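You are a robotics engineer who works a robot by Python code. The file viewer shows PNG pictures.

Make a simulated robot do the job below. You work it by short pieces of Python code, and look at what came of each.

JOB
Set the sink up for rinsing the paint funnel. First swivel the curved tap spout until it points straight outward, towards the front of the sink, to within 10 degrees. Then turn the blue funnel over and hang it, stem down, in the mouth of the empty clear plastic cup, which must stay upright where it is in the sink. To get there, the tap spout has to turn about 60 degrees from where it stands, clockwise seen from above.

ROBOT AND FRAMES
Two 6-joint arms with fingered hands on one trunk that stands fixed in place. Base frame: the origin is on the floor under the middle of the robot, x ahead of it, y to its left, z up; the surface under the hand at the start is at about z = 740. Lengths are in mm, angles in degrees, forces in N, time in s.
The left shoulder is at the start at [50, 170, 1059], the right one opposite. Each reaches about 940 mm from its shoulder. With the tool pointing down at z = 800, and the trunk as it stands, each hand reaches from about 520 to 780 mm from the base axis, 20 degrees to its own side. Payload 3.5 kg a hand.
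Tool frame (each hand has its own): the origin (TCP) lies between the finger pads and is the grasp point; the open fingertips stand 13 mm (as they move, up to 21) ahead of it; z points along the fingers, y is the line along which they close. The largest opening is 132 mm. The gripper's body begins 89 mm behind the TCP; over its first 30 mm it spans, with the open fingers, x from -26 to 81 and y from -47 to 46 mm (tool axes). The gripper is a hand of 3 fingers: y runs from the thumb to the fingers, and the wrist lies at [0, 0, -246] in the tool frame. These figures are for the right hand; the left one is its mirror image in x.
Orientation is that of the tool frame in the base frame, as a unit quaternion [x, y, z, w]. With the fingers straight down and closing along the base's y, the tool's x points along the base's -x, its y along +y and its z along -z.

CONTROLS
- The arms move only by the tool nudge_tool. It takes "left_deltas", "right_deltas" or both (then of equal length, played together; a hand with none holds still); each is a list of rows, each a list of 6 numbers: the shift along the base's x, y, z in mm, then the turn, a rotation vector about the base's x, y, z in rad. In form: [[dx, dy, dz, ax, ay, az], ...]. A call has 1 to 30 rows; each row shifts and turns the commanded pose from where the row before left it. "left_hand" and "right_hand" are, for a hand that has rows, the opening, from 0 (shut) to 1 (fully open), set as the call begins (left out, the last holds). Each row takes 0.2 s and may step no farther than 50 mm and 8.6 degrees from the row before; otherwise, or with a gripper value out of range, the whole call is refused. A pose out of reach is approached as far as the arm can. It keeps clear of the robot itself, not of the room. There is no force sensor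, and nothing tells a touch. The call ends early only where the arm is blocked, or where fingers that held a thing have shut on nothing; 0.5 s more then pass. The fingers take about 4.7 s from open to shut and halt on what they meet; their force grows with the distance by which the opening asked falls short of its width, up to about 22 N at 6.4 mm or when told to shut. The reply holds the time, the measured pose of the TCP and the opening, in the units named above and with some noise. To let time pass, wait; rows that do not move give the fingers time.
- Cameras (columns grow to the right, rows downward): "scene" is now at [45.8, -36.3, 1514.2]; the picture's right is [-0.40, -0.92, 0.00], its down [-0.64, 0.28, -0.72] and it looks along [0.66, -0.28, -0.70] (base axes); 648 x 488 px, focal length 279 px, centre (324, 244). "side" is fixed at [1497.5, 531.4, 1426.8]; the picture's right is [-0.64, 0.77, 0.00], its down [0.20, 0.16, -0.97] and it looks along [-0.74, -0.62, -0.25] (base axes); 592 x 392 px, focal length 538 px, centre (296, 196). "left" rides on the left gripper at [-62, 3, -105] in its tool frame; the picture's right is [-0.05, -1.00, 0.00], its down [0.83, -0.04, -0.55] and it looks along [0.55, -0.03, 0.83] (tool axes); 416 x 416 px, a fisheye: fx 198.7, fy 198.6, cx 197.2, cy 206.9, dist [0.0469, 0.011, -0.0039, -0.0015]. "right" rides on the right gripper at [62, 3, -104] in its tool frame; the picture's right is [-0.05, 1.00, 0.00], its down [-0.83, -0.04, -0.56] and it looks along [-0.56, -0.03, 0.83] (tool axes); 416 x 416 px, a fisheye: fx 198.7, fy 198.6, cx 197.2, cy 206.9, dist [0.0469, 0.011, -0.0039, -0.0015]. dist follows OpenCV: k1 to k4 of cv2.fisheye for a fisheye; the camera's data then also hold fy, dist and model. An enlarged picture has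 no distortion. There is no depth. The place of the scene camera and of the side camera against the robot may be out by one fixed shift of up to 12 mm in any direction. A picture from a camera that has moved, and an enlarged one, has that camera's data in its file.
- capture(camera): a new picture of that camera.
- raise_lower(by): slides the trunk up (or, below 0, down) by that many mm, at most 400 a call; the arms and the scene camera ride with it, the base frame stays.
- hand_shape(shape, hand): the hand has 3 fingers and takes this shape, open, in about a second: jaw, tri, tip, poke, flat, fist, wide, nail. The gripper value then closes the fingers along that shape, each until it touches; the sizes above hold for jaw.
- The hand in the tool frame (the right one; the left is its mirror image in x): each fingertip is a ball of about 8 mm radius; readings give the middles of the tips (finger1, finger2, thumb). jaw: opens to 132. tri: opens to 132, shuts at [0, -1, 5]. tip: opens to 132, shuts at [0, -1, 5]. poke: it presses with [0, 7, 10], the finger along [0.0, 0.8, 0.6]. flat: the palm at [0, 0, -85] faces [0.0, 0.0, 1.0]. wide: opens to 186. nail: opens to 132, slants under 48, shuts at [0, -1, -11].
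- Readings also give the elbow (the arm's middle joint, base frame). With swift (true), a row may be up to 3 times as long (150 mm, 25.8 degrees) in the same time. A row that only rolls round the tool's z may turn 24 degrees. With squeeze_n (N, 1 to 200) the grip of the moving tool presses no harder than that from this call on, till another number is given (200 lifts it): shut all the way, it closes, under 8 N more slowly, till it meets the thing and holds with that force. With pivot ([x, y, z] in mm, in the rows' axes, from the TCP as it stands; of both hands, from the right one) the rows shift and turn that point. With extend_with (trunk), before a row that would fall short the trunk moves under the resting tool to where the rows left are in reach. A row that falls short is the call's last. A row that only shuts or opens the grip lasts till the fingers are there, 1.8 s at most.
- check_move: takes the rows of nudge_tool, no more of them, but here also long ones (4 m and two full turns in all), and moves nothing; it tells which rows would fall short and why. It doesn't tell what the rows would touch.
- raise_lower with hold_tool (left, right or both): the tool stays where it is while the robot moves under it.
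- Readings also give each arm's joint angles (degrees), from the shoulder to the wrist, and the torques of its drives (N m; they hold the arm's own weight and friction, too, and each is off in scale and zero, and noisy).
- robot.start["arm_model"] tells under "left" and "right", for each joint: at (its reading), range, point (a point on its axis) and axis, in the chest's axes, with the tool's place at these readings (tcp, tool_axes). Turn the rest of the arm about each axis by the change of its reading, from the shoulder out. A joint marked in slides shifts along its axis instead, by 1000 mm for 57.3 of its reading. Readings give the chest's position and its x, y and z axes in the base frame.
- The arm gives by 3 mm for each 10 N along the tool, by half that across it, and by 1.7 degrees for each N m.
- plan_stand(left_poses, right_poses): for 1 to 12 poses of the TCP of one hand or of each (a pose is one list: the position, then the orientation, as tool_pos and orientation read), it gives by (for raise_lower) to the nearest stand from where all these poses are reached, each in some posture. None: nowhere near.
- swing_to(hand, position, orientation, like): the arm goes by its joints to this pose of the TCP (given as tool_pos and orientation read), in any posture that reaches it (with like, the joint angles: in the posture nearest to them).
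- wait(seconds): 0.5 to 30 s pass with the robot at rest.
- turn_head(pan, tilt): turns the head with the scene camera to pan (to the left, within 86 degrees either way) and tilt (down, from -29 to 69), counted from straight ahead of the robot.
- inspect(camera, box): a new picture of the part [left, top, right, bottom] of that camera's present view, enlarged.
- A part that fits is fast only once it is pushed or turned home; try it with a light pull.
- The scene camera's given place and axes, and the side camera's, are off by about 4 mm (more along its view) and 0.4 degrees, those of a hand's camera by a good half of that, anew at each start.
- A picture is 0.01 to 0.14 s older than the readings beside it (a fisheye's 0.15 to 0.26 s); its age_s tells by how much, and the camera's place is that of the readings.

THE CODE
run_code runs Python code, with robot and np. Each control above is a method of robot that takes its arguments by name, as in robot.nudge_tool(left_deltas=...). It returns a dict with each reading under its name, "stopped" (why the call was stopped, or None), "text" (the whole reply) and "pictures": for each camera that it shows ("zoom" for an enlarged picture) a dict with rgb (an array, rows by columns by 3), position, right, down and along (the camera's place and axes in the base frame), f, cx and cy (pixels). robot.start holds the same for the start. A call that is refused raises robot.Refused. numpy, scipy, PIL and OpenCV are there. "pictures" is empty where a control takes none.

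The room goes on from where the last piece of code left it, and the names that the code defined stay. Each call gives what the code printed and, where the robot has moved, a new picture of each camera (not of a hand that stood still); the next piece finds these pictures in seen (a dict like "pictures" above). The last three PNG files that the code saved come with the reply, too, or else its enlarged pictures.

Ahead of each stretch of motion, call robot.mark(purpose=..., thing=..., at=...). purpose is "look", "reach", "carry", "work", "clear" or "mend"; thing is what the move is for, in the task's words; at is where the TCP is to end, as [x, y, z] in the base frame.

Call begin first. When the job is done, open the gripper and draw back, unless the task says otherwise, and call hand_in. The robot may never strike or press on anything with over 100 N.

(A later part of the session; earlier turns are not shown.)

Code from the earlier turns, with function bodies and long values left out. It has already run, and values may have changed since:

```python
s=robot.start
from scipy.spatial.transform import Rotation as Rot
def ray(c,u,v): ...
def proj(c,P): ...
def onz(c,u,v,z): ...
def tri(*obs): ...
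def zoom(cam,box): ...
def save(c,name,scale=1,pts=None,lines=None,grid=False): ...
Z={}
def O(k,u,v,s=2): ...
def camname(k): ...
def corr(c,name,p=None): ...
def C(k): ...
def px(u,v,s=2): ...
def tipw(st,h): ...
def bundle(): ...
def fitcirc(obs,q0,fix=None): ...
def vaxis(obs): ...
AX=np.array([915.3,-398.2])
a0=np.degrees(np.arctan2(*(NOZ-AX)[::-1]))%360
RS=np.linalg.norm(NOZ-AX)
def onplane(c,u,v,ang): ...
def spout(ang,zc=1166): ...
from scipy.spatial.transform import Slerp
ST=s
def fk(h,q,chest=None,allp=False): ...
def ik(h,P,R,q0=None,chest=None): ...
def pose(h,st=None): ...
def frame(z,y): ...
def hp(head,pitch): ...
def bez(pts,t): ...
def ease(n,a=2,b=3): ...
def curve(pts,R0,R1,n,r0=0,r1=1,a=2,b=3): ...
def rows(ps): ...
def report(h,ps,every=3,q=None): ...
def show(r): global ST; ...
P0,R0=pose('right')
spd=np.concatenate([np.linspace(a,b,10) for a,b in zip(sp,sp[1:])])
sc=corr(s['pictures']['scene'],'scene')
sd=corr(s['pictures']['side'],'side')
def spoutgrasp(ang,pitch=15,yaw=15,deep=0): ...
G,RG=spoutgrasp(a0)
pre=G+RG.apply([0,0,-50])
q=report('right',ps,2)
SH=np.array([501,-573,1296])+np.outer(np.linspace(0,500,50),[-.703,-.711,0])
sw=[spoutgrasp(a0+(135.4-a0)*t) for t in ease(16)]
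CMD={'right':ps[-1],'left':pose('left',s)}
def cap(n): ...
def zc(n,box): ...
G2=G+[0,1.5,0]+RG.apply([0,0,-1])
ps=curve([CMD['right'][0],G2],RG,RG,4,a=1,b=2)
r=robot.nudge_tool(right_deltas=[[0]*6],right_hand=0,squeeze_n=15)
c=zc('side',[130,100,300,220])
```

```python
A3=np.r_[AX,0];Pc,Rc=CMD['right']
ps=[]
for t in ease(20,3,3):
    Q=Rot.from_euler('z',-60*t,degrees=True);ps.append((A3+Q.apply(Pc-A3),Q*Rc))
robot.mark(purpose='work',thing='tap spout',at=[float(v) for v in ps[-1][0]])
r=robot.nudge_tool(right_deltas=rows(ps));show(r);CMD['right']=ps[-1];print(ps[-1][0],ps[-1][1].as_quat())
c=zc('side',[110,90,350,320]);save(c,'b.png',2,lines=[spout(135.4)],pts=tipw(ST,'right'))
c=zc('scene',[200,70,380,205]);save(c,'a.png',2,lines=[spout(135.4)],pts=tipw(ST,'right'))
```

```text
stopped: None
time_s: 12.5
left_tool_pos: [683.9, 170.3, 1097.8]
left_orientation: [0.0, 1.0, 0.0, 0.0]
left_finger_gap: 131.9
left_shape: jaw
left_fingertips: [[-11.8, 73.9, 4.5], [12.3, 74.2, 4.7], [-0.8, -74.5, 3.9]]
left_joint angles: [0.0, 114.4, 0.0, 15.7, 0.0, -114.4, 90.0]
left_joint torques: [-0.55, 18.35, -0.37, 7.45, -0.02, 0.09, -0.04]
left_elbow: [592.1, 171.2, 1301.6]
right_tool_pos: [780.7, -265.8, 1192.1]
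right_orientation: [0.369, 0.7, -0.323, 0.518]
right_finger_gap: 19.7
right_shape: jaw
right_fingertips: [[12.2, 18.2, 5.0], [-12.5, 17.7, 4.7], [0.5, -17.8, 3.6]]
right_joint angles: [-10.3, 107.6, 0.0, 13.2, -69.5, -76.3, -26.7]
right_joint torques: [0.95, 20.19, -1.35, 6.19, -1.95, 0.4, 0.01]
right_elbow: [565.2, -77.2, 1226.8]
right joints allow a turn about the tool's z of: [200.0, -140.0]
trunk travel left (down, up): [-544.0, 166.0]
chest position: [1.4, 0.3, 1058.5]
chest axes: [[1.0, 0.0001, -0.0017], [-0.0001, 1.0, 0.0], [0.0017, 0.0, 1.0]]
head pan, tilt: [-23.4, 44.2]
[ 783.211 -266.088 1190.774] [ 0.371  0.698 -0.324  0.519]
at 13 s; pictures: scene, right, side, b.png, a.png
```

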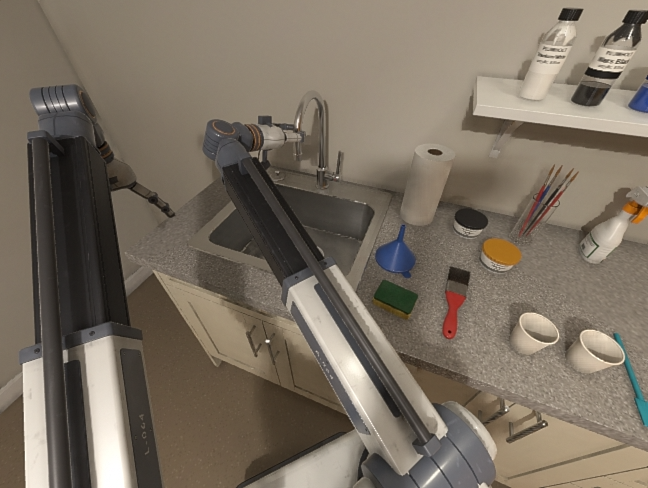

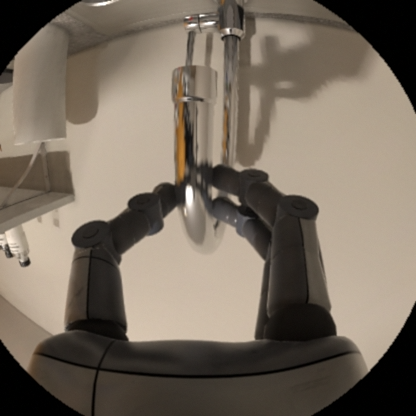

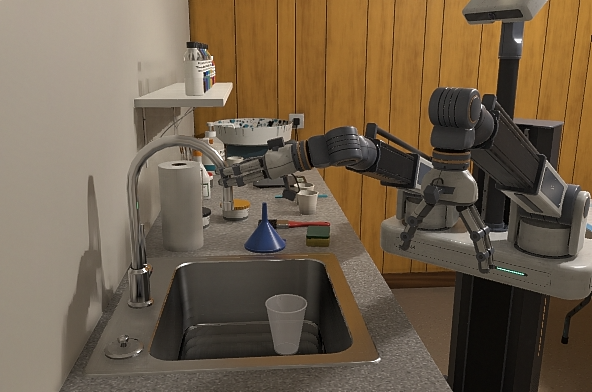

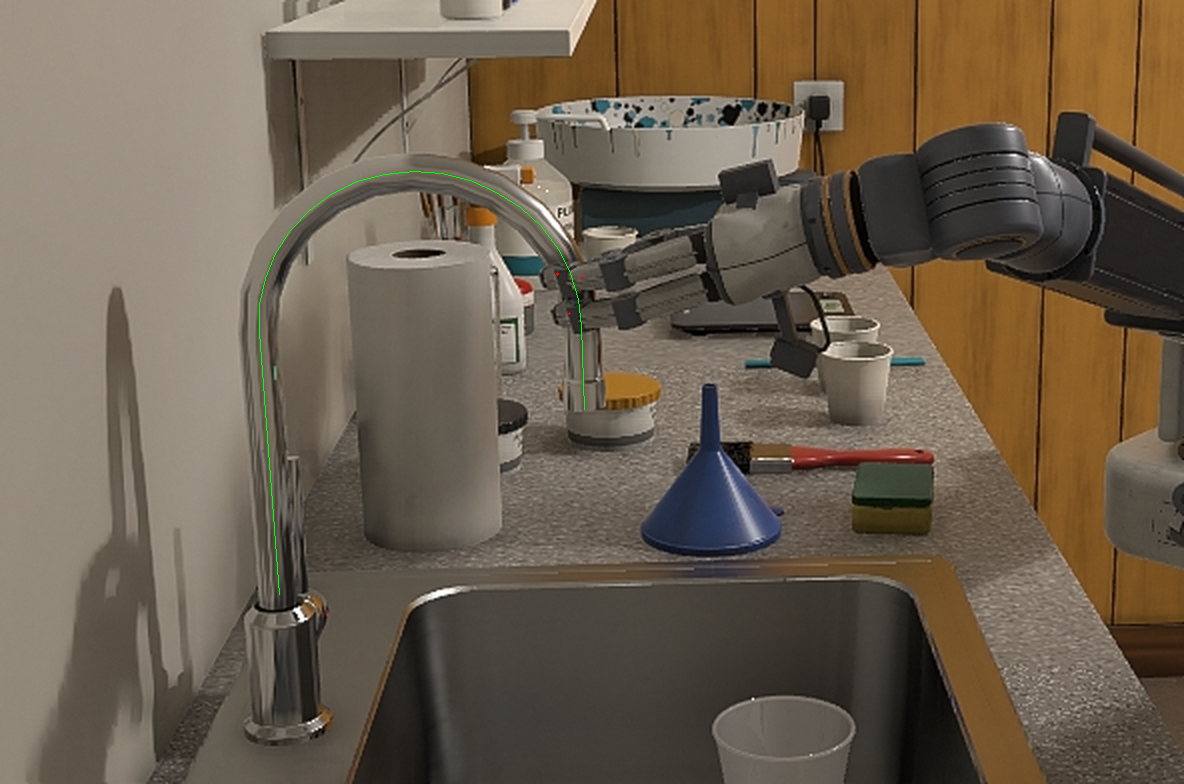

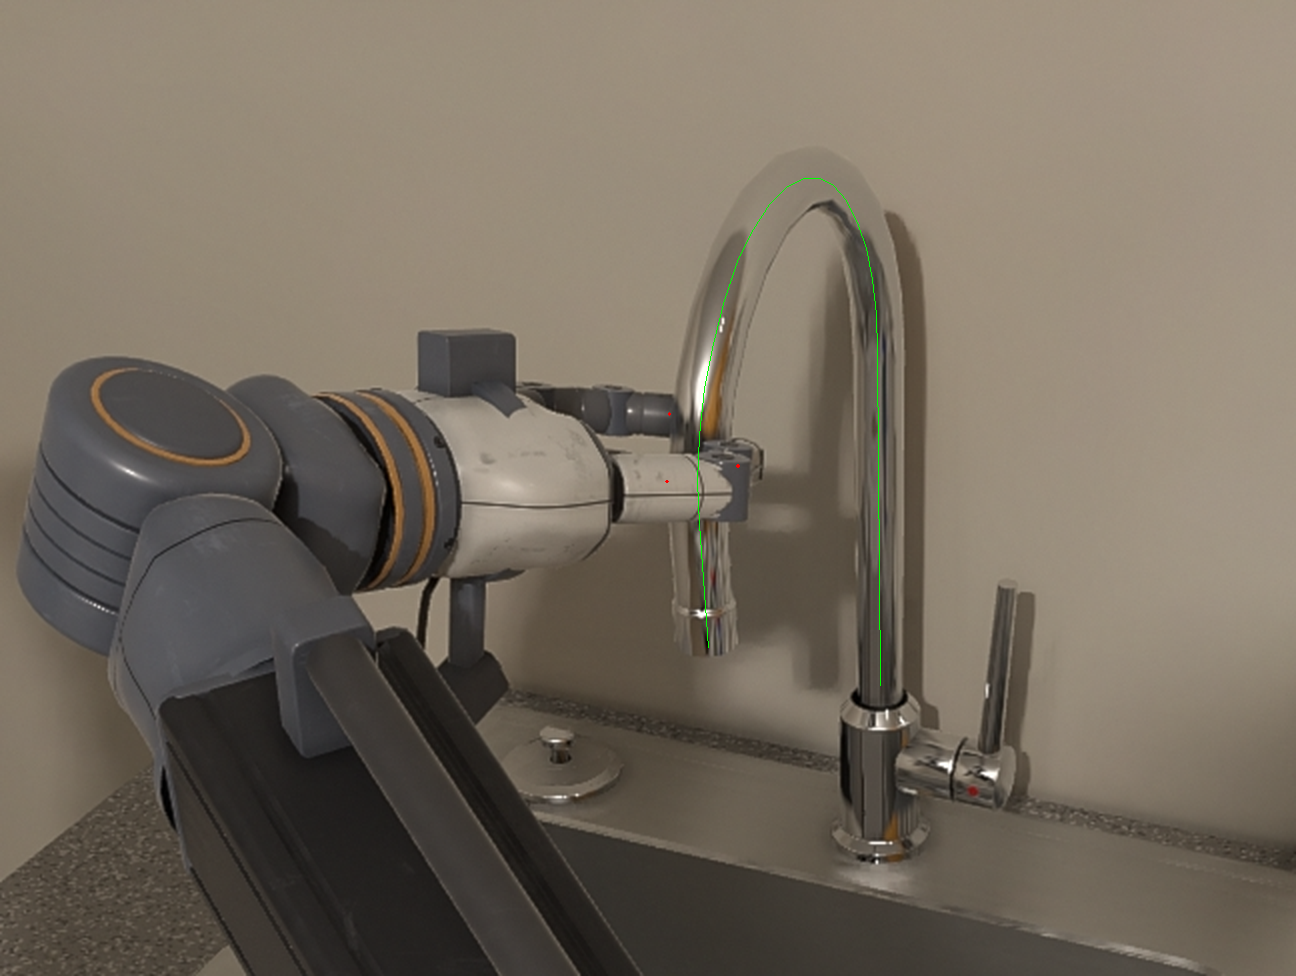

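```python
def handpts(h,gap):
    g=gap/2+8;sx=1 if h=='right' else -1;k=max(45,g-15)
    return np.array([[12,g,5,9],[-12,g,5,9],[0,-g,5,9],[14,k,-45,14],[-14,k,-45,14],[0,-k,-45,14],[0,20,-110,32],[0,-20,-110,32],[62*sx,0,-112,24],[-45*sx,0,-115,20],[0,0,-160,35],[0,0,-200,40],[0,0,-246,50]],float)
def clear(h,ps,gap,obs,ro=0):
    H=handpts(h,gap);out=[]
    for P,R in ps:
        W=P+R.apply(H[:,:3]);out.append(int((np.linalg.norm(W[:,None]-obs[None,:,:3],axis=2)-H[:,3:]-ro).min()))
    return out
FUN=np.array([481.3,-445.2]);RF=hp(-40,90)
GF=np.r_[FUN,1000]+RF.apply([0,-2.5,0]);preF=GF+[0,0,65]
Pc,Rc=CMD['right'];back=Pc+Rc.apply([0,0,-36])
psA=[(Pc,Rc),(Pc,Rc),(Pc+Rc.apply([0,0,-4]),Rc),(Pc+Rc.apply([0,0,-18]),Rc),(back,Rc)]
psB=curve([back,back+Rc.apply([0,-25,-40]),preF+[40,60,90],preF],Rc,RF,17,r0=0.03,r1=0.95,a=1)
q=report('right',psA+psB[1:],2)
print('spout',clear('right',psA+psB[1:],50,spd,12));print('shelf',clear('right',psB,50,SH,10))
HL=handpts('left',132);WL=CMD['left'][0]+CMD['left'][1].apply(HL[:,:3]);print('left',clear('right',psA+psB,50,WL,HL[:,3]))
print(ik('right',GF,RF,q))
# hand-over
psi=75;d=np.array([np.cos(np.radians(psi)),np.sin(np.radians(psi)),0]);M=np.array([570,-70,1120.])
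RH=frame(d,[0,0,1]);PH=M-92*d
psC=curve([GF,GF+[0,0,110],PH-d*110+[0,0,-10],PH],RF,RH,20,r0=0.12);report('right',psC,3,q)
RLH=frame(-d,[0,0,-1])*Rot.from_euler('y',-8,degrees=True);print(RLH.as_matrix().T)
print(ik('left',M,RLH),ik('left',M+d*60,RLH))
print('tab dir at handover',(RH*RF.inv()).apply([-.99,.12,0]))
for z in [876,950,1020]: print(z,ik('left',np.array([635,-230,z]),hp(-34,82)))
```

```text
right 21 rows; max step 33.3 5.6
0 [ 783. -266. 1191.] [-10.2 107.1   0.   13.3 -69.7 -76.1 -26.2] wrist [ 664.  -60. 1252.]
2 [ 781. -263. 1192.] [-10.5 107.2   0.   13.3 -69.8 -76.5 -26.2] wrist [ 662.  -56. 1253.]
4 [ 766. -236. 1200.] [-13.2 108.2   0.   12.9 -70.7 -79.2 -26.2] wrist [ 647.  -30. 1261.]
6 [ 749. -235. 1201.] [-12.9 110.8   0.   12.4 -64.5 -81.6 -30.8] wrist [ 631.  -37. 1286.]
8 [ 715. -249. 1197.] [-10.2 115.2   0.   11.5 -52.7 -86.  -39. ] wrist [ 602.  -71. 1324.]
10 [ 671. -276. 1187.] [ -5.1 119.2   0.   10.2 -40.9 -91.1 -47.2] wrist [ 570. -123. 1352.]
12 [ 622. -311. 1171.] [  2.3 122.1   0.    9.  -29.  -96.9 -55.5] wrist [ 538. -189. 1367.]
14 [ 574. -351. 1149.] [  11.4  123.4    0.     8.2  -17.9 -103.1  -63.9] wrist [ 511. -263. 1370.]
16 [ 531. -391. 1122.] [  21.   122.3    0.     8.1   -8.5 -109.4  -72. ] wrist [ 492. -339. 1360.]
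18 [ 496. -426. 1091.] [  29.1  119.     0.     8.6   -1.8 -115.3  -79.2] wrist [ 486. -412. 1336.]
20 [ 482. -444. 1069.] [  32.4  116.6    0.     8.7   -0.  -116.6  -82.4] wrist [ 482. -444. 1315.]
21 [ 480. -447. 1065.] [  32.8  116.2    0.     8.6   -0.  -116.2  -82.9] wrist [ 480. -447. 1311.]
spout [138, 138, 141, 152, 167, 168, 169, 166, 161, 155, 151, 150, 147, 144, 147, 154, 164, 171, 178, 181, 186, 188]
shelf [388, 386, 378, 366, 348, 327, 303, 278, 254, 230, 209, 184, 159, 137, 106, 79, 71, 68]
left [133, 133, 130, 121, 109, 109, 109, 121, 134, 155, 182, 214, 250, 288, 327, 367, 406, 439, 462, 484, 499, 507, 510]
[  32.844  110.032    0.       7.134   -0.044 -110.097  -82.861]
right 20 rows; max step 22.7 6.0
0 [ 480. -447. 1000.] [  32.8  110.     0.     7.1   -0.  -110.1  -82.9] wrist [ 480. -447. 1246.]
3 [ 481. -440. 1034.] [  32.1  113.4    0.     7.7   -0.  -113.4  -82.1] wrist [ 481. -440. 1280.]
6 [ 488. -409. 1070.] [  36.8  115.8    0.     8.3   19.  -117.9  -81.8] wrist [ 457. -474. 1305.]
9 [ 499. -358. 1093.] [  38.8  115.1    0.     7.9   38.8 -119.   -78.4] wrist [ 443. -486. 1296.]
12 [ 513. -295. 1107.] [  38.1  111.7    0.     6.6   57.3 -116.   -75.3] wrist [ 442. -477. 1257.]
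15 [ 528. -230. 1114.] [  34.6  105.9    0.     5.2   73.7 -109.9  -75.9] wrist [ 454. -448. 1199.]
18 [ 542. -173. 1119.] [  29.4   99.     0.     4.2   87.7 -104.   -80.8] wrist [ 475. -409. 1137.]
20 [ 546. -159. 1120.] [  27.7   97.     0.     4.1   91.6 -102.6  -82.7] wrist [ 483. -396. 1120.]
[[-0.993  0.122  0.   ]
 [ 0.     0.    -1.   ]
 [-0.122 -0.993 -0.   ]]
[  0.445  96.222   0.      7.638  90.82  -97.406  96.352] [   6.279   96.015    0.       8.716   91.426 -103.209   96.257]
tab dir at handover [-0.807  0.216 -0.544]
876 [-34.406  95.082   0.     14.739  -0.018 -87.146  90.414]
950 [-34.401 101.233   0.     15.346  -0.017 -93.297  90.408]
1020 [-34.397 106.821   0.     16.323  -0.017 -98.885  90.402]
at 13 s; pictures: none, as the robot has not moved
```

```python
sp=spout(135.4);spd=np.concatenate([np.linspace(a,b,10) for a,b in zip(sp,sp[1:])])
preF=GF+[0,0,55];RpF=hp(-40,86)
psB=curve([back,back+Rc.apply([0,-20,-45]),preF+[30,45,70],preF],Rc,RpF,17,r0=0.03,r1=1,a=1)
q=report('right',psA+psB[1:],2)
print('spout',clear('right',psA+psB[1:],50,spd,12));print('shelf',clear('right',psB,50,SH,10));print('left',clear('right',psA+psB,50,WL,HL[:,3]))
stem=np.linspace(np.r_[FUN,980],np.r_[FUN,1033],10);print('stem',clear('right',psB,50,stem,7))
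```

```text
right 21 rows; max step 34.6 5.0
0 [ 783. -266. 1191.] [-10.2 107.1   0.   13.3 -69.7 -76.1 -26.2] wrist [ 664.  -60. 1252.]
2 [ 781. -263. 1192.] [-10.5 107.2   0.   13.3 -69.8 -76.5 -26.2] wrist [ 662.  -56. 1253.]
4 [ 766. -236. 1200.] [-13.2 108.2   0.   12.9 -70.7 -79.2 -26.2] wrist [ 647.  -30. 1261.]
6 [ 749. -234. 1201.] [-13.1 110.5   0.   12.4 -65.2 -81.4 -30.3] wrist [ 630.  -35. 1283.]
8 [ 714. -248. 1194.] [-10.6 114.5   0.   11.1 -54.4 -84.9 -37.8] wrist [ 600.  -67. 1315.]
10 [ 669. -277. 1179.] [ -5.8 118.    0.    9.5 -43.2 -88.8 -45.6] wrist [ 564. -118. 1335.]
12 [ 619. -314. 1158.] [  1.5 120.8   0.    7.8 -31.8 -93.1 -54. ] wrist [ 527. -182. 1344.]
14 [ 570. -356. 1133.] [ 10.7 122.1   0.    6.6 -20.8 -97.9 -62.8] wrist [ 495. -254. 1344.]
16 [ 527. -396. 1105.] [  20.3  121.5    0.     6.2  -11.2 -103.   -71.4] wrist [ 472. -326. 1335.]
18 [ 494. -430. 1076.] [  28.4  118.8    0.     6.6   -4.2 -108.2  -78.7] wrist [ 462. -393. 1318.]
20 [ 481. -445. 1059.] [  32.   116.5    0.     7.3   -1.1 -111.4  -82.3] wrist [ 465. -429. 1303.]
21 [ 480. -447. 1055.] [  32.6  116.     0.     7.5   -0.6 -112.1  -82.8] wrist [ 467. -436. 1300.]
spout [11, 11, 10, 14, 24, 27, 25, 23, 26, 37, 57, 83, 111, 137, 163, 190, 216, 239, 259, 270, 277, 279]
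shelf [388, 387, 380, 367, 350, 329, 305, 280, 256, 234, 214, 190, 165, 146, 125, 102, 88, 81]
left [133, 133, 130, 121, 109, 109, 109, 120, 132, 153, 180, 212, 247, 285, 324, 364, 402, 439, 464, 485, 498, 505, 509]
stem [343, 342, 334, 320, 299, 275, 247, 216, 184, 151, 119, 88, 61, 39, 25, 22, 22, 20]
at 13 s; pictures: none, as the robot has not moved
```

```python
fl=lambda v:[float(x) for x in v]
robot.mark(purpose='clear',thing='tap spout',at=fl(back))
r=robot.nudge_tool(right_deltas=rows(psA),right_hand=0.4);print(r['stopped'],r['right_tool_pos'],r['right_finger_gap'])
CMD['right']=psA[-1]
if r['stopped'] is None and r['right_finger_gap']>45:
    robot.mark(purpose='reach',thing='blue funnel',at=fl(GF))
    r=robot.nudge_tool(right_deltas=rows(psB));CMD['right']=psB[-1]
show(r)
def ring(c,n,r,k=48):
    n=np.array(n,float);n/=np.linalg.norm(n);u=np.cross(n,[1,0.1,0.05]);u/=np.linalg.norm(u);v=np.cross(n,u);t=np.linspace(0,2*np.pi,k+1)
    return np.array(c)+r*(np.outer(np.cos(t),u)+np.outer(np.sin(t),v))
def funnel(m,a):
    m=np.array(m,float);a=np.array(a,float)
    return [ring(m,a,57.4),ring(m+7*a,a,57.4),ring(m+72.3*a,a,8.5),ring(m+125*a,a,5.9)]
L=funnel(np.r_[FUN,908],[0,0,1])
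c=zc('right',[90,50,310,270]);save(c,'a.png',2,lines=L,pts=tipw(ST,'right'));cR=c
c=zc('side',[200,150,340,260]);save(c,'b.png',2,lines=L+[spout(135.4)],pts=tipw(ST,'right'));cS=c
```

```text
None [764.1, -234.8, 1202.6] 52.2
stopped: None
time_s: 19.8
left_tool_pos: [683.6, 169.9, 1098.0]
left_orientation: [0.0, 1.0, 0.0, 0.0]
left_finger_gap: 131.9
left_shape: jaw
left_fingertips: [[-11.8, 73.9, 4.5], [12.3, 74.2, 4.7], [-0.8, -74.5, 3.9]]
left_joint angles: [0.0, 114.3, 0.0, 15.7, 0.0, -114.4, 90.0]
left_joint torques: [-0.38, 18.47, -0.29, 7.38, -0.01, 0.08, -0.05]
left_elbow: [591.4, 168.7, 1304.1]
right_tool_pos: [478.1, -445.9, 1057.7]
right_orientation: [0.34, 0.94, -0.016, 0.033]
right_finger_gap: 52.7
right_shape: jaw
right_fingertips: [[12.2, 34.9, 4.7], [-11.9, 34.2, 4.6], [-0.1, -35.3, 3.9]]
right_joint angles: [32.4, 116.6, 0.0, 7.3, -1.0, -112.4, -83.0]
right_joint torques: [0.41, 11.58, -1.02, 10.33, 0.03, -0.11, 0.17]
right_elbow: [387.7, -384.4, 1258.0]
right joints allow a turn about the tool's z of: [250.0, -90.0]
trunk travel left (down, up): [-544.0, 166.0]
chest position: [0.6, -0.0, 1058.6]
chest axes: [[1.0, 0.0, -0.001], [0.0, 1.0, 0.0003], [0.001, -0.0003, 1.0]]
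head pan, tilt: [-23.4, 44.2]
at 20 s; pictures: scene, right, side, a.png, b.png
```

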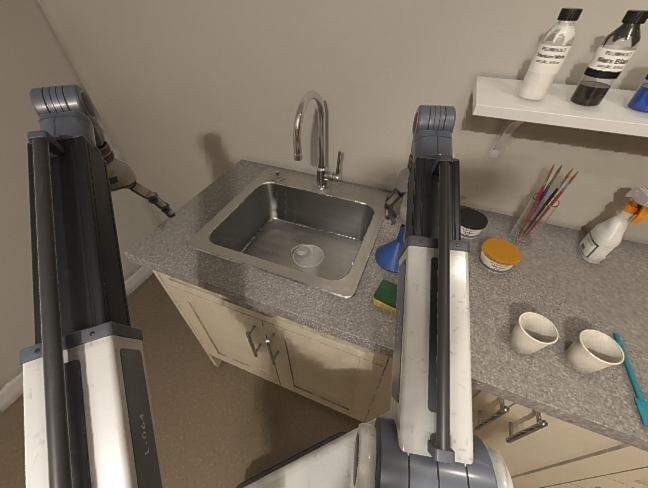

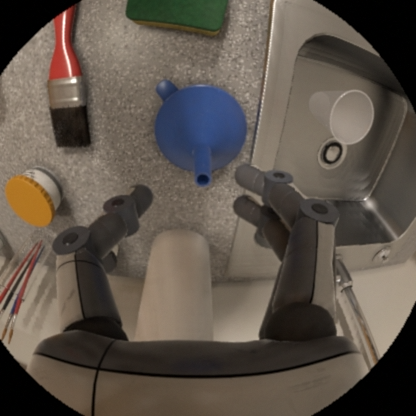

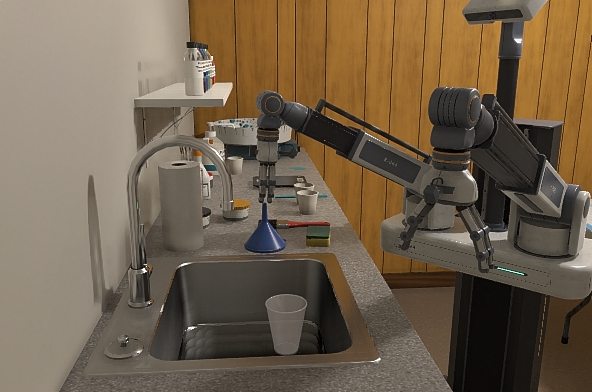

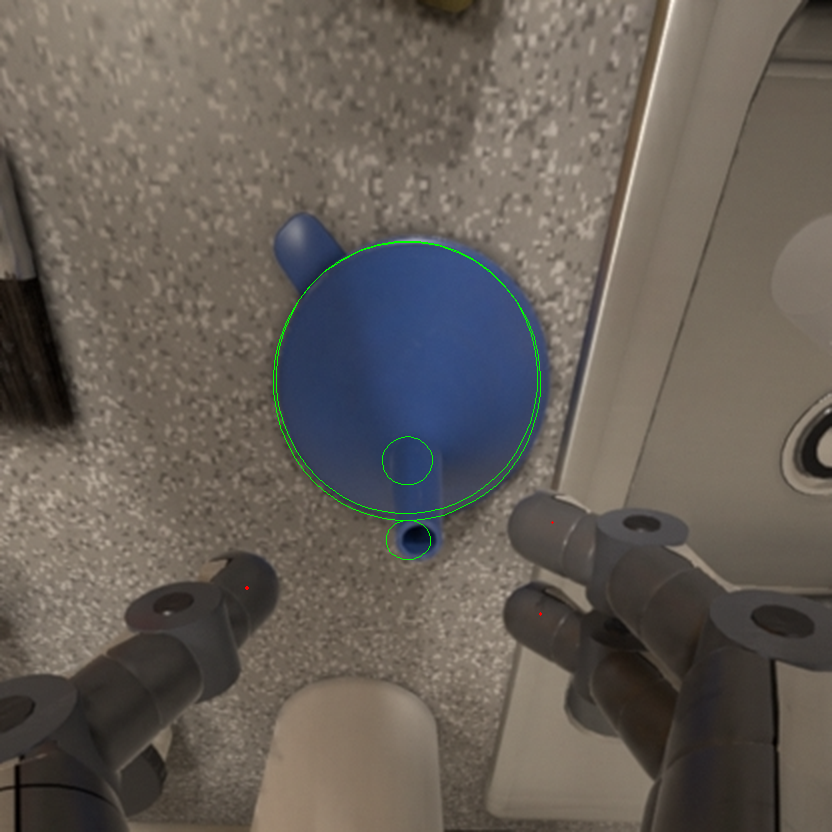

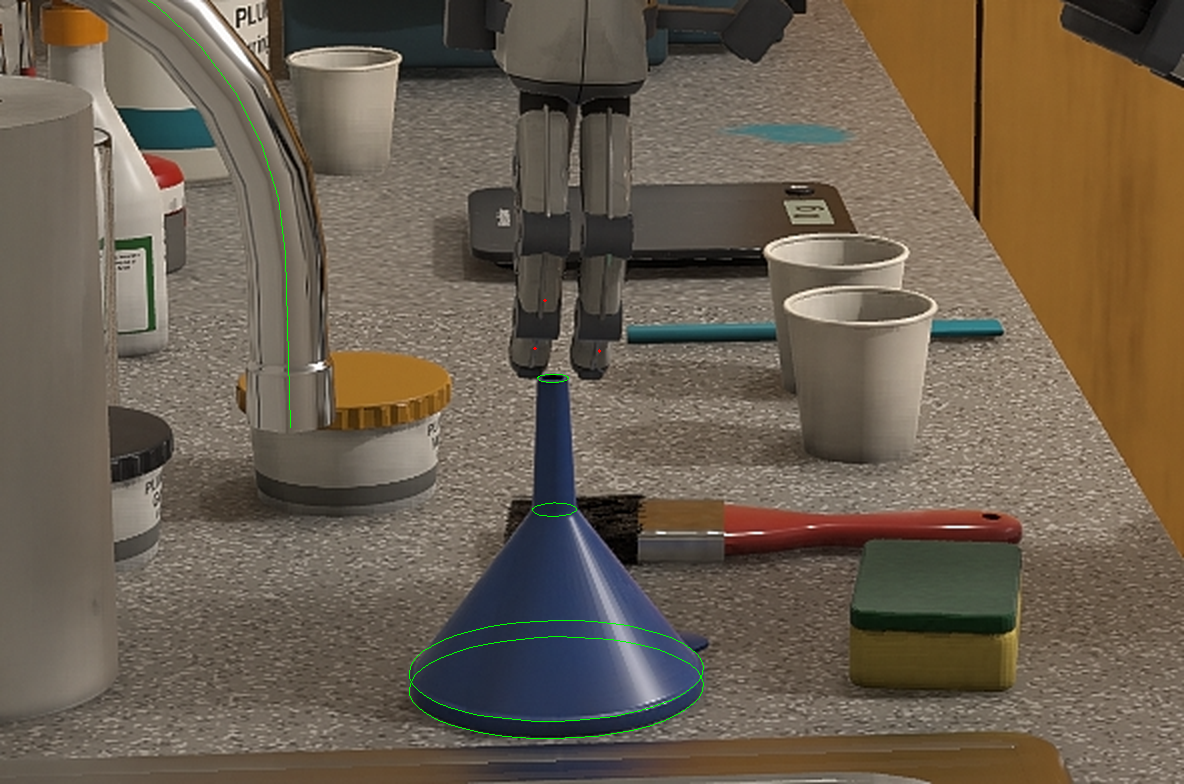

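```python
r=robot.inspect(camera='right',box=[130,80,280,230]);print([ (k,r[k]) for k in r if k in('right_tool_pos','right_orientation','time_s')])
cR=corr(r['pictures']['zoom'],'right');print(cR['position'])
if 'right_tool_pos' in r: ST=r
save(cR,'a.png',2,lines=L,pts=tipw(ST,'right'))
cS=zc('side',[225,170,305,230]);save(cS,'b.png',2,lines=L,pts=tipw(ST,'right'))
```

```text
[]
[ 426.661 -395.856 1159.126]
at 20 s; pictures: a.png, b.png
```

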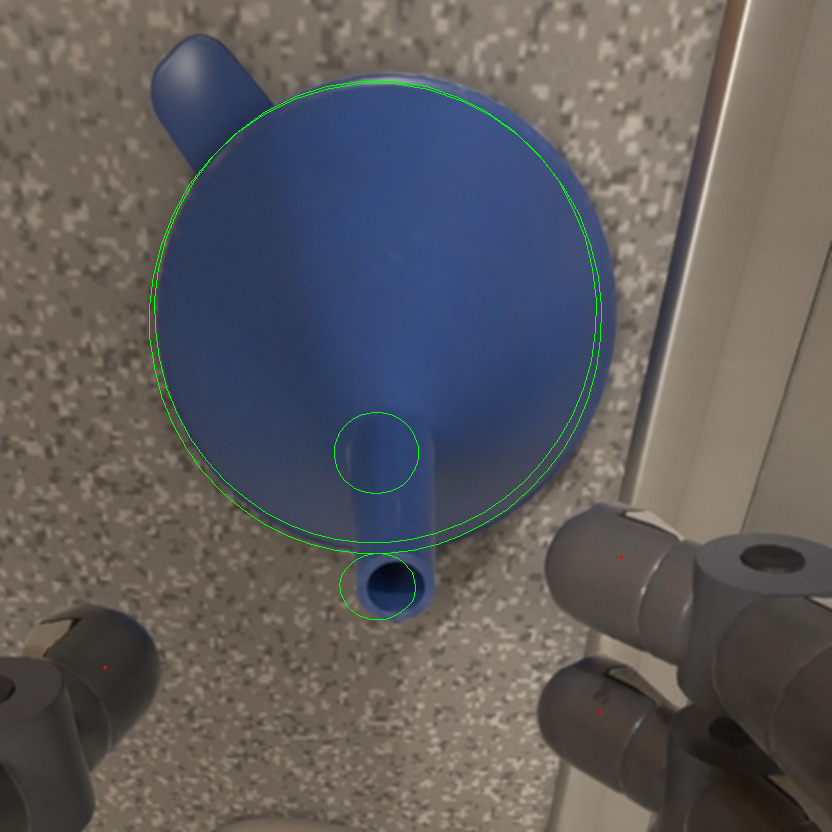

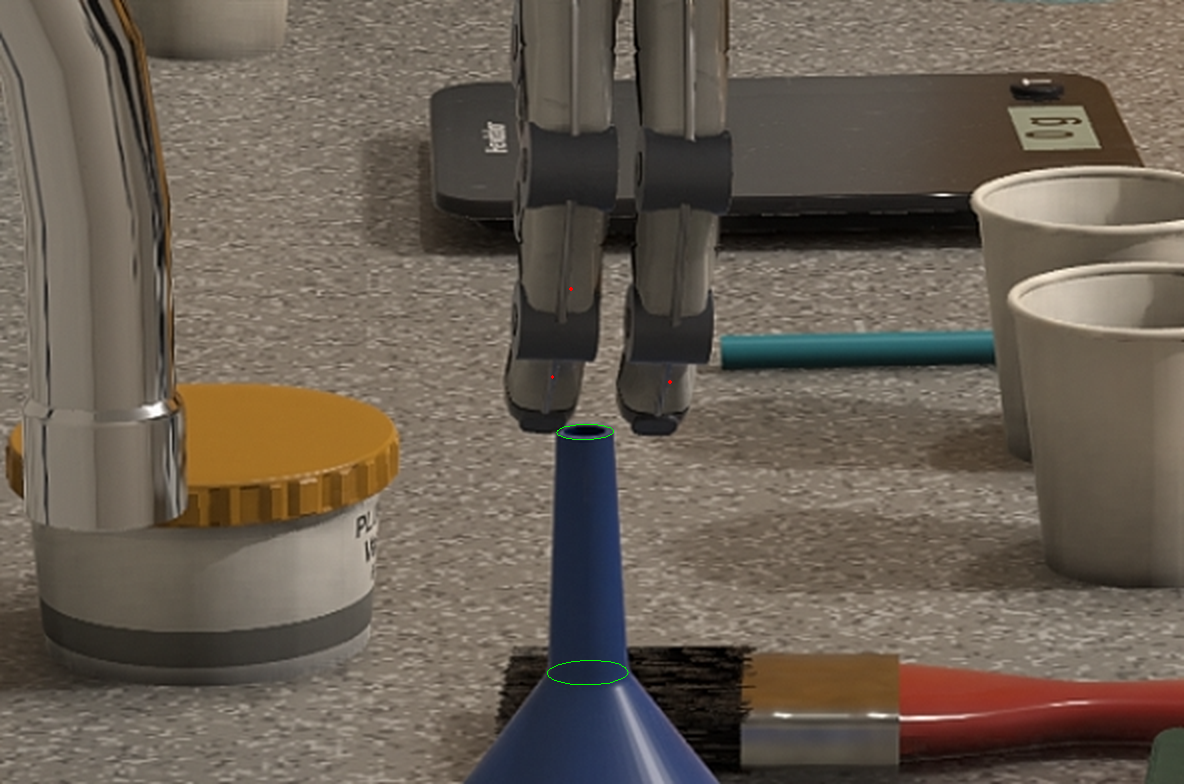

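```python
GF2=GF+RF.apply([0.6,3.3,0])+[0,0,0]
ps=curve([CMD['right'][0],GF2+[0,0,25],GF2],RpF,RF,5,r1=0.8,a=1,b=2)
r=robot.nudge_tool(right_deltas=rows(ps),right_hand=0.24);print(r['stopped'],r['right_tool_pos'],GF2);CMD['right']=ps[-1]
r=robot.nudge_tool(right_deltas=[[0]*6],right_hand=0,squeeze_n=14);show(r)
cR=zc('right',[90,70,310,290]);save(cR,'a.png',2,lines=L,pts=tipw(ST,'right'))
cS=zc('side',[205,175,325,260]);save(cS,'b.png',2,lines=L,pts=tipw(ST,'right'))
```

```text
None [479.9, -444.0, 1002.0] [ 481.355 -444.201 1000.   ]
stopped: None
time_s: 22.8
left_tool_pos: [683.6, 169.9, 1098.0]
left_orientation: [0.0, 1.0, 0.0, 0.0]
left_finger_gap: 131.9
left_shape: jaw
left_fingertips: [[-11.8, 73.9, 4.5], [12.3, 74.2, 4.7], [-0.8, -74.5, 3.9]]
left_joint angles: [0.0, 114.3, 0.0, 15.7, 0.0, -114.4, 90.0]
left_joint torques: [-0.52, 18.42, -0.52, 7.48, -0.01, 0.09, -0.02]
left_elbow: [591.4, 168.7, 1304.1]
right_tool_pos: [480.9, -443.3, 1001.8]
right_orientation: [0.342, 0.94, -0.002, 0.001]
right_finger_gap: 7.0
right_shape: jaw
right_fingertips: [[12.0, 11.6, 4.3], [-11.8, 13.1, 5.4], [-0.5, -11.6, 4.0]]
right_joint angles: [32.3, 110.6, 0.0, 7.0, -0.2, -110.4, -82.5]
right_joint torques: [0.49, 12.28, -1.52, 7.24, 0.05, -0.29, 0.1]
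right_elbow: [399.2, -391.0, 1213.9]
right joints allow a turn about the tool's z of: [250.0, -90.0]
trunk travel left (down, up): [-544.0, 166.0]
chest position: [0.6, -0.1, 1058.6]
chest axes: [[1.0, 0.0, -0.001], [0.0, 1.0, 0.0003], [0.001, -0.0003, 1.0]]
head pan, tilt: [-23.4, 44.2]
at 23 s; pictures: scene, right, side, a.png, b.png
```

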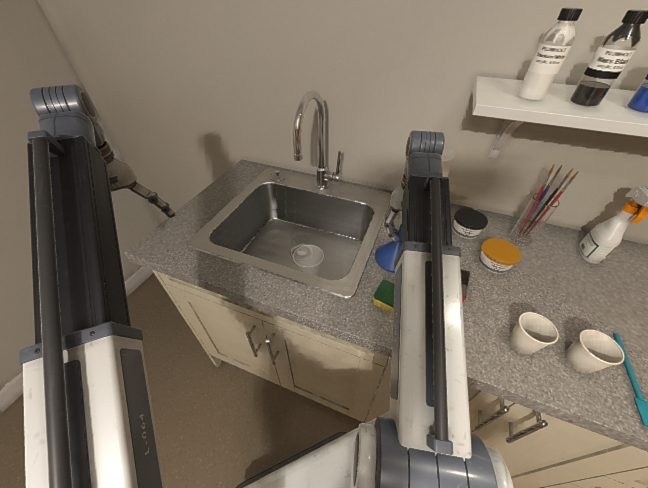

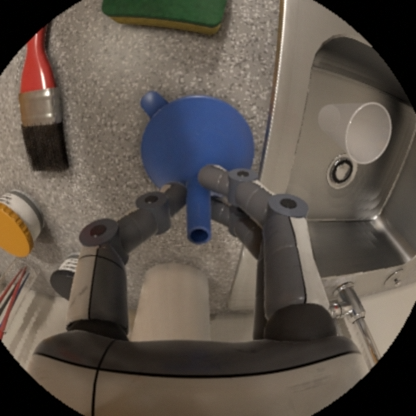

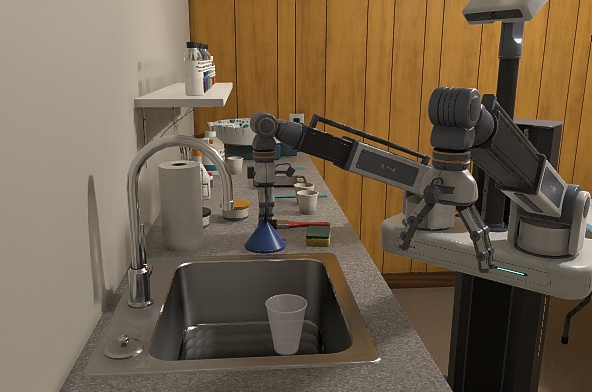

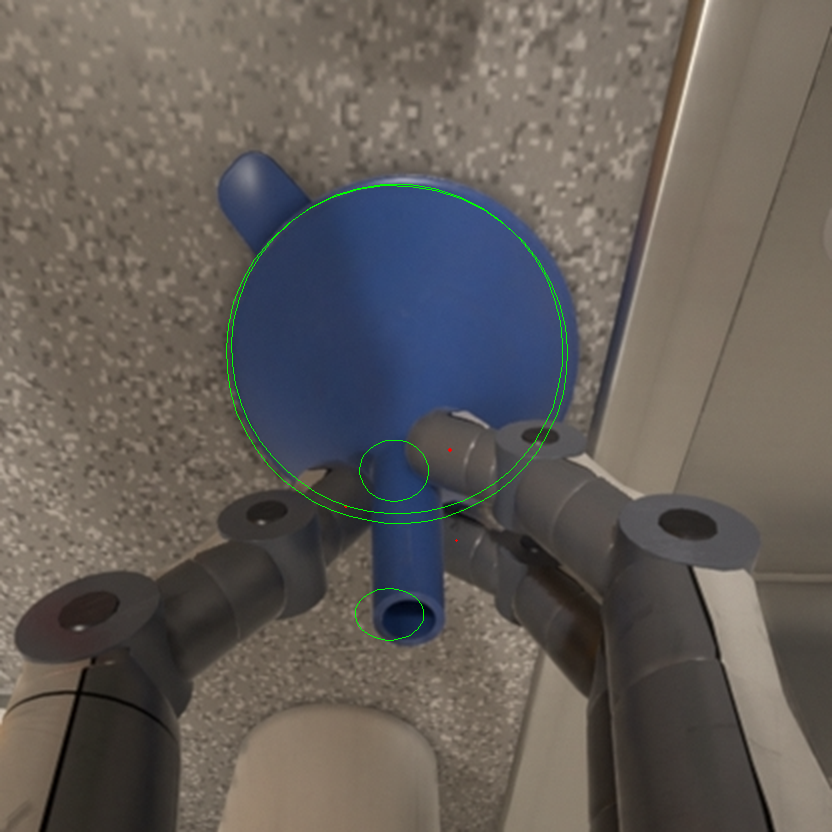

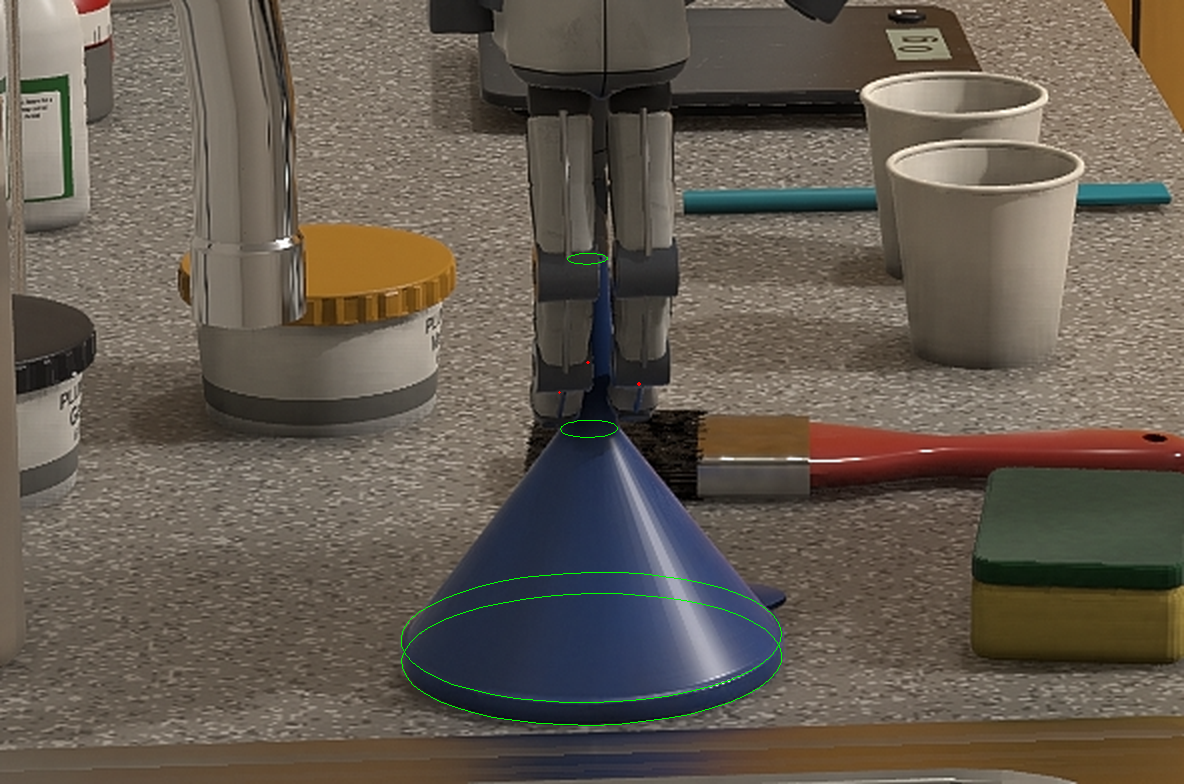

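```python
Pc,Rc=CMD['right'];qr0=ik('right',Pc,Rc);qr1=ik('right',Pc+[0,0,60],Rc);qr1[5]=max(qr1[5],-114);qr2=ik('right',PH,RH,[28,97,0,4,91,-102,-83])
n=22
def jcurve(h,qs,n,A,B,a=3,b=3):
    ps=[fk(h,bez(qs,t)) for t in ease(n,a,b)];ps[0]=A;ps[-1]=B;return ps
qrm=(qr1+3*qr2)/4
psR=jcurve('right',[qr0,qr1,qrm,qr2],n,(Pc,Rc),(PH,RH));report('right',psR,2)
RLH=frame(-d,[0,0,-1])*Rot.from_euler('y',-10,degrees=True);preL=M+RLH.apply([0,0,-55])
ql0=ik('left',*CMD['left']);ql1=ik('left',preL,RLH,[6,96,0,8,91,-100,96])
psL=jcurve('left',[ql0,ql1],n,CMD['left'],(preL,RLH));report('left',psL,3)
def funpts(P,R): return np.concatenate(funnel(P+R.apply([0,3,93]),R.apply([0,0,-1])))
print('low',[int(funpts(*p)[:,2].min()) for p in psR])
print('left-funnel',[clear('left',[b],132,funpts(*a))[0] for a,b in zip(psR,psL)])
print('shelf',min(clear('right',psR,10,SH,10)),'spout',min(clear('left',psL,132,spd,12)))
r=robot.check_move(right_deltas=rows(psR),left_deltas=rows(psL));print(r['text'])
```

```text
right 22 rows; max step 25.4 6.6
0 [ 481. -444. 1000.] [  32.4  110.     0.     7.1   -0.  -110.1  -82.4] wrist [ 481. -444. 1246.]
2 [ 483. -444. 1006.] [  32.4  110.6    0.     7.3    0.3 -110.5  -82.4] wrist [ 482. -444. 1252.]
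4 [ 491. -433. 1014.] [  32.2  111.3    0.     7.5    3.3 -111.   -82.4] wrist [ 483. -443. 1259.]
6 [ 505. -406. 1015.] [  31.9  111.1    0.     7.4   10.  -111.   -82.4] wrist [ 484. -441. 1258.]
8 [ 522. -368. 1013.] [  31.4  110.1    0.     7.2   19.5 -110.4  -82.5] wrist [ 486. -437. 1247.]
10 [ 537. -321. 1015.] [  30.8  108.4    0.     6.8   30.9 -109.5  -82.5] wrist [ 488. -431. 1230.]
12 [ 548. -273. 1024.] [  30.1  106.3    0.     6.3   43.6 -108.2  -82.6] wrist [ 489. -425. 1208.]
14 [ 553. -229. 1042.] [  29.4  103.9    0.     5.8   56.5 -106.8  -82.6] wrist [ 489. -418. 1185.]
16 [ 554. -194. 1066.] [  28.8  101.5    0.     5.2   69.1 -105.3  -82.7] wrist [ 488. -411. 1162.]
18 [ 551. -172. 1092.] [  28.2   99.3    0.     4.7   80.4 -103.9  -82.7] wrist [ 486. -404. 1141.]
20 [ 548. -161. 1113.] [  27.8   97.6    0.     4.3   88.6 -102.9  -82.8] wrist [ 483. -398. 1125.]
22 [ 546. -159. 1120.] [  27.6   97.     0.     4.2   91.5 -102.5  -82.8] wrist [ 483. -396. 1120.]
left 22 rows; max step 19.0 4.9
0 [ 683.  170. 1098.] [   0.   114.1    0.    15.8   -0.  -114.2   90. ] wrist [ 683.  170. 1344.]
3 [ 678.  147. 1080.] [   0.5  112.7    0.    15.1    7.2 -113.2   90.5] wrist [ 680.  176. 1324.]
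6 [ 663.  101. 1054.] [   1.5  109.9    0.    13.8   21.6 -111.1   91.5] wrist [ 671.  186. 1285.]
9 [ 644.   59. 1044.] [   2.5  107.1    0.    12.6   36.  -109.1   92.5] wrist [ 660.  196. 1247.]
12 [ 624.   23. 1049.] [   3.5  104.2    0.    11.3   50.4 -107.    93.5] wrist [ 646.  206. 1212.]
15 [ 605.   -3. 1066.] [   4.5  101.4    0.    10.    64.8 -105.    94.5] wrist [ 630.  215. 1177.]
18 [ 587.  -16. 1093.] [   5.5   98.6    0.     8.7   79.2 -102.9   95.6] wrist [ 612.  223. 1145.]
21 [ 576.  -16. 1117.] [   6.2   96.4    0.     7.8   90.  -101.4   96.3] wrist [ 598.  229. 1122.]
22 [ 575.  -15. 1120.] [   6.3   96.2    0.     7.7   91.2 -101.2   96.4] wrist [ 596.  230. 1120.]
low [907, 909, 912, 916, 917, 916, 914, 910, 908, 906, 907, 911, 918, 929, 943, 960, 979, 999, 1020, 1039, 1053, 1061, 1065]
left-funnel [538, 532, 521, 501, 472, 439, 403, 364, 325, 285, 245, 207, 171, 139, 110, 85, 65, 49, 39, 35, 36, 39, 41]
shelf 76 spout 265
every row is in reach
left fingertips at the last pose, as now bent (base frame): [[585.0, -21.0, 1047.0], [561.0, -19.0, 1047.0], [573.0, -19.0, 1196.0]]
right fingertips at the last pose, as now bent (base frame): [[534.0, -150.0, 1132.0], [557.0, -155.0, 1134.0], [545.0, -154.0, 1109.0]]
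at 23 s; pictures: scene, side
```

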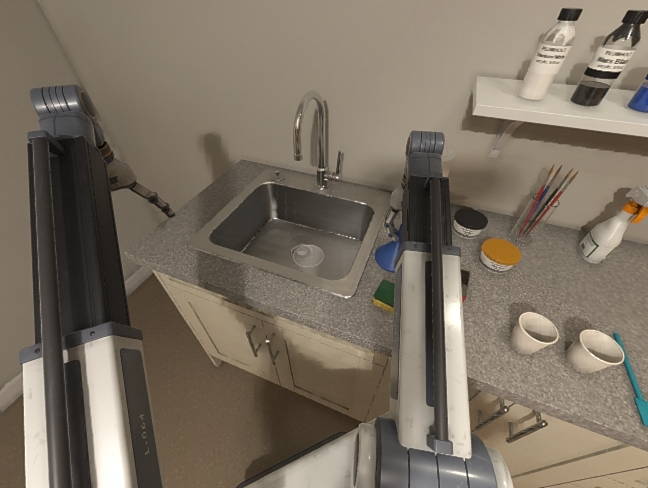

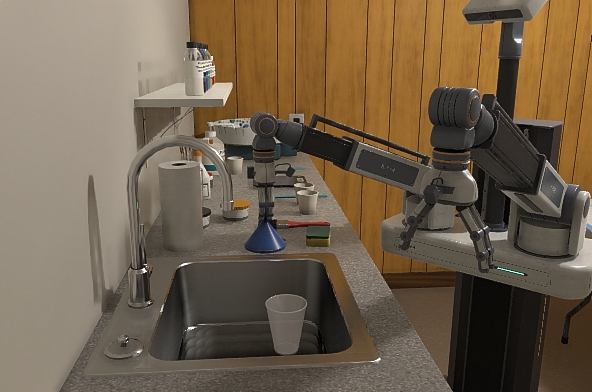

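```python
n=22;ts=ease(n,3,3);sl=Slerp([0,1],Rot.concatenate([Rc,RH]))
psR=[]
for t in ts:
    u=float(np.clip((t-0.12)/0.88,0,1));b=float(bez([0,9,16,4,0],t))
    psR.append((bez([Pc,Pc+[0,0,110],PH-d*110+[15,0,-30],PH],t),sl(u)*Rot.from_euler('y',-b,degrees=True)))
report('right',psR,2)
psL=curve([CMD['left'][0],(CMD['left'][0]+preL)/2+[0,0,-35],preL],CMD['left'][1],RLH,n,a=3,b=3);report('left',psL,3)
print('low',[int(funpts(*p)[:,2].min()) for p in psR])
print('left-funnel',[clear('left',[b],132,funpts(*a))[0] for a,b in zip(psR,psL)])
print('shelf',clear('right',psR,10,SH,10),'spout',min(clear('left',psL,132,spd,12)))
```

```text
right 22 rows; max step 20.7 5.9
0 [ 481. -444. 1000.] [  32.4  110.     0.     7.1   -0.  -110.1  -82.4] wrist [ 481. -444. 1246.]
2 [ 482. -443. 1012.] [  32.2  111.5    0.     7.1   -0.2 -110.1  -82.3] wrist [ 477. -440. 1258.]
4 [ 484. -435. 1037.] [  31.7  114.4    0.     6.8    0.6 -110.2  -81.7] wrist [ 467. -428. 1282.]
6 [ 489. -417. 1059.] [  34.9  116.5    0.     6.6   12.3 -110.8  -81.9] wrist [ 442. -445. 1299.]
8 [ 496. -391. 1074.] [  37.3  117.1    0.     6.3   24.2 -110.9  -80.6] wrist [ 425. -456. 1301.]
10 [ 504. -359. 1086.] [  38.5  116.3    0.     5.9   35.9 -110.6  -78.5] wrist [ 416. -462. 1291.]
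12 [ 513. -323. 1094.] [  38.7  114.2    0.     5.4   47.4 -109.6  -76.6] wrist [ 415. -463. 1270.]
14 [ 523. -283. 1100.] [  37.7  111.1    0.     4.9   58.4 -108.1  -75.6] wrist [ 422. -458. 1241.]
16 [ 531. -243. 1105.] [  35.5  107.1    0.     4.4   68.9 -106.2  -76.1] wrist [ 436. -446. 1206.]
18 [ 539. -204. 1110.] [  32.5  102.6    0.     4.2   79.2 -104.4  -78.2] wrist [ 456. -428. 1167.]
20 [ 544. -172. 1117.] [  29.2   98.6    0.     4.2   87.9 -103.1  -81.2] wrist [ 475. -407. 1134.]
22 [ 546. -159. 1120.] [  27.6   97.     0.     4.2   91.5 -102.5  -82.8] wrist [ 483. -396. 1120.]
left 22 rows; max step 12.0 4.7
0 [ 683.  170. 1098.] [   0.   114.1    0.    15.8   -0.  -114.2   90. ] wrist [ 683.  170. 1344.]
3 [ 675.  156. 1095.] [   1.5  114.     0.    15.3    7.8 -114.4   91.4] wrist [ 676.  186. 1339.]
6 [ 658.  126. 1091.] [   4.3  112.9    0.    14.2   23.2 -114.    94.1] wrist [ 662.  216. 1320.]
9 [ 641.   97. 1090.] [   6.7  110.9    0.    13.    38.3 -112.6   96.4] wrist [ 649.  240. 1290.]
12 [ 623.   68. 1093.] [   8.3  107.9    0.    11.6   52.8 -110.5   98. ] wrist [ 635.  255. 1252.]
15 [ 606.   38. 1099.] [   8.9  104.3    0.    10.2   66.8 -107.7   98.6] wrist [ 622.  259. 1207.]
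18 [ 589.    9. 1109.] [   8.1  100.     0.     8.8   80.2 -104.3   98. ] wrist [ 608.  249. 1160.]
21 [ 576.  -13. 1119.] [   6.5   96.6    0.     7.8   90.1 -101.5   96.6] wrist [ 597.  232. 1124.]
22 [ 575.  -15. 1120.] [   6.3   96.2    0.     7.7   91.2 -101.2   96.4] wrist [ 596.  230. 1120.]
low [907, 910, 918, 928, 940, 949, 955, 962, 967, 972, 978, 983, 989, 994, 1001, 1008, 1016, 1025, 1035, 1046, 1056, 1062, 1065]
left-funnel [538, 534, 526, 514, 495, 467, 437, 408, 377, 345, 314, 283, 252, 222, 193, 166, 139, 114, 91, 70, 55, 45, 41]
shelf [79, 79, 80, 84, 89, 83, 81, 80, 79, 79, 80, 80, 82, 85, 90, 97, 108, 122, 138, 158, 173, 184, 189] spout 297
at 23 s; pictures: none, as the robot has not moved
```

```python
robot.mark(purpose='carry',thing='blue funnel',at=fl(PH))
r=robot.nudge_tool(right_deltas=rows(psR),left_deltas=rows(psL));show(r);CMD['right']=psR[-1];CMD['left']=psL[-1]
P,R=pose('right');L=funnel(P+R.apply([0,2,93]),R.apply([0,0,-1]));T=np.r_[tipw(ST,'right'),tipw(ST,'left')]
cL=zc('left',[80,50,320,290]);save(cL,'a.png',2,lines=L,pts=T)
uv=proj(sd,M)[0];cS=zc('side',[int(uv[0]-70),int(uv[1]-45),int(uv[0]+66),int(uv[1]+45)]);save(cS,'b.png',2,lines=L,pts=T)
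uv=proj(sc,M)[0];cC=zc('scene',[int(uv[0]-60),int(uv[1]-45),int(uv[0]+60),int(uv[1]+45)]);save(cC,'c.png',2,lines=L,pts=T)
```

```text
stopped: None
time_s: 28.4
left_tool_pos: [574.3, -15.8, 1120.9]
left_orientation: [0.03, 0.708, -0.705, -0.032]
left_finger_gap: 131.9
left_shape: jaw
left_fingertips: [[-11.8, 73.9, 4.5], [12.3, 74.2, 4.7], [-0.8, -74.5, 3.9]]
left_joint angles: [6.2, 96.6, 0.0, 7.5, 91.2, -101.2, 96.8]
left_joint torques: [-0.36, 16.2, -0.35, 2.13, 0.83, 0.13, -0.01]
left_elbow: [495.9, 220.4, 1108.5]
right_tool_pos: [545.2, -158.8, 1121.2]
right_orientation: [0.092, 0.702, 0.7, 0.094]
right_finger_gap: 7.0
right_shape: jaw
right_fingertips: [[12.0, 11.6, 4.3], [-12.5, 13.1, 5.5], [-0.5, -11.6, 4.0]]
right_joint angles: [27.7, 97.5, 0.0, 4.0, 91.5, -102.5, -82.6]
right_joint torques: [0.37, 12.12, -1.43, 1.75, 1.25, -0.06, 0.2]
right_elbow: [394.8, -352.1, 1107.2]
left joints allow a turn about the tool's z of: [260.0, -70.0]
right joints allow a turn about the tool's z of: [250.0, -90.0]
trunk travel left (down, up): [-544.0, 166.0]
chest position: [0.6, 0.1, 1058.6]
chest axes: [[1.0, 0.0, -0.0009], [0.0, 1.0, 0.0002], [0.0009, -0.0002, 1.0]]
head pan, tilt: [-23.4, 44.2]
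at 28 s; pictures: scene, right, left, side, a.png, b.png, c.png
```

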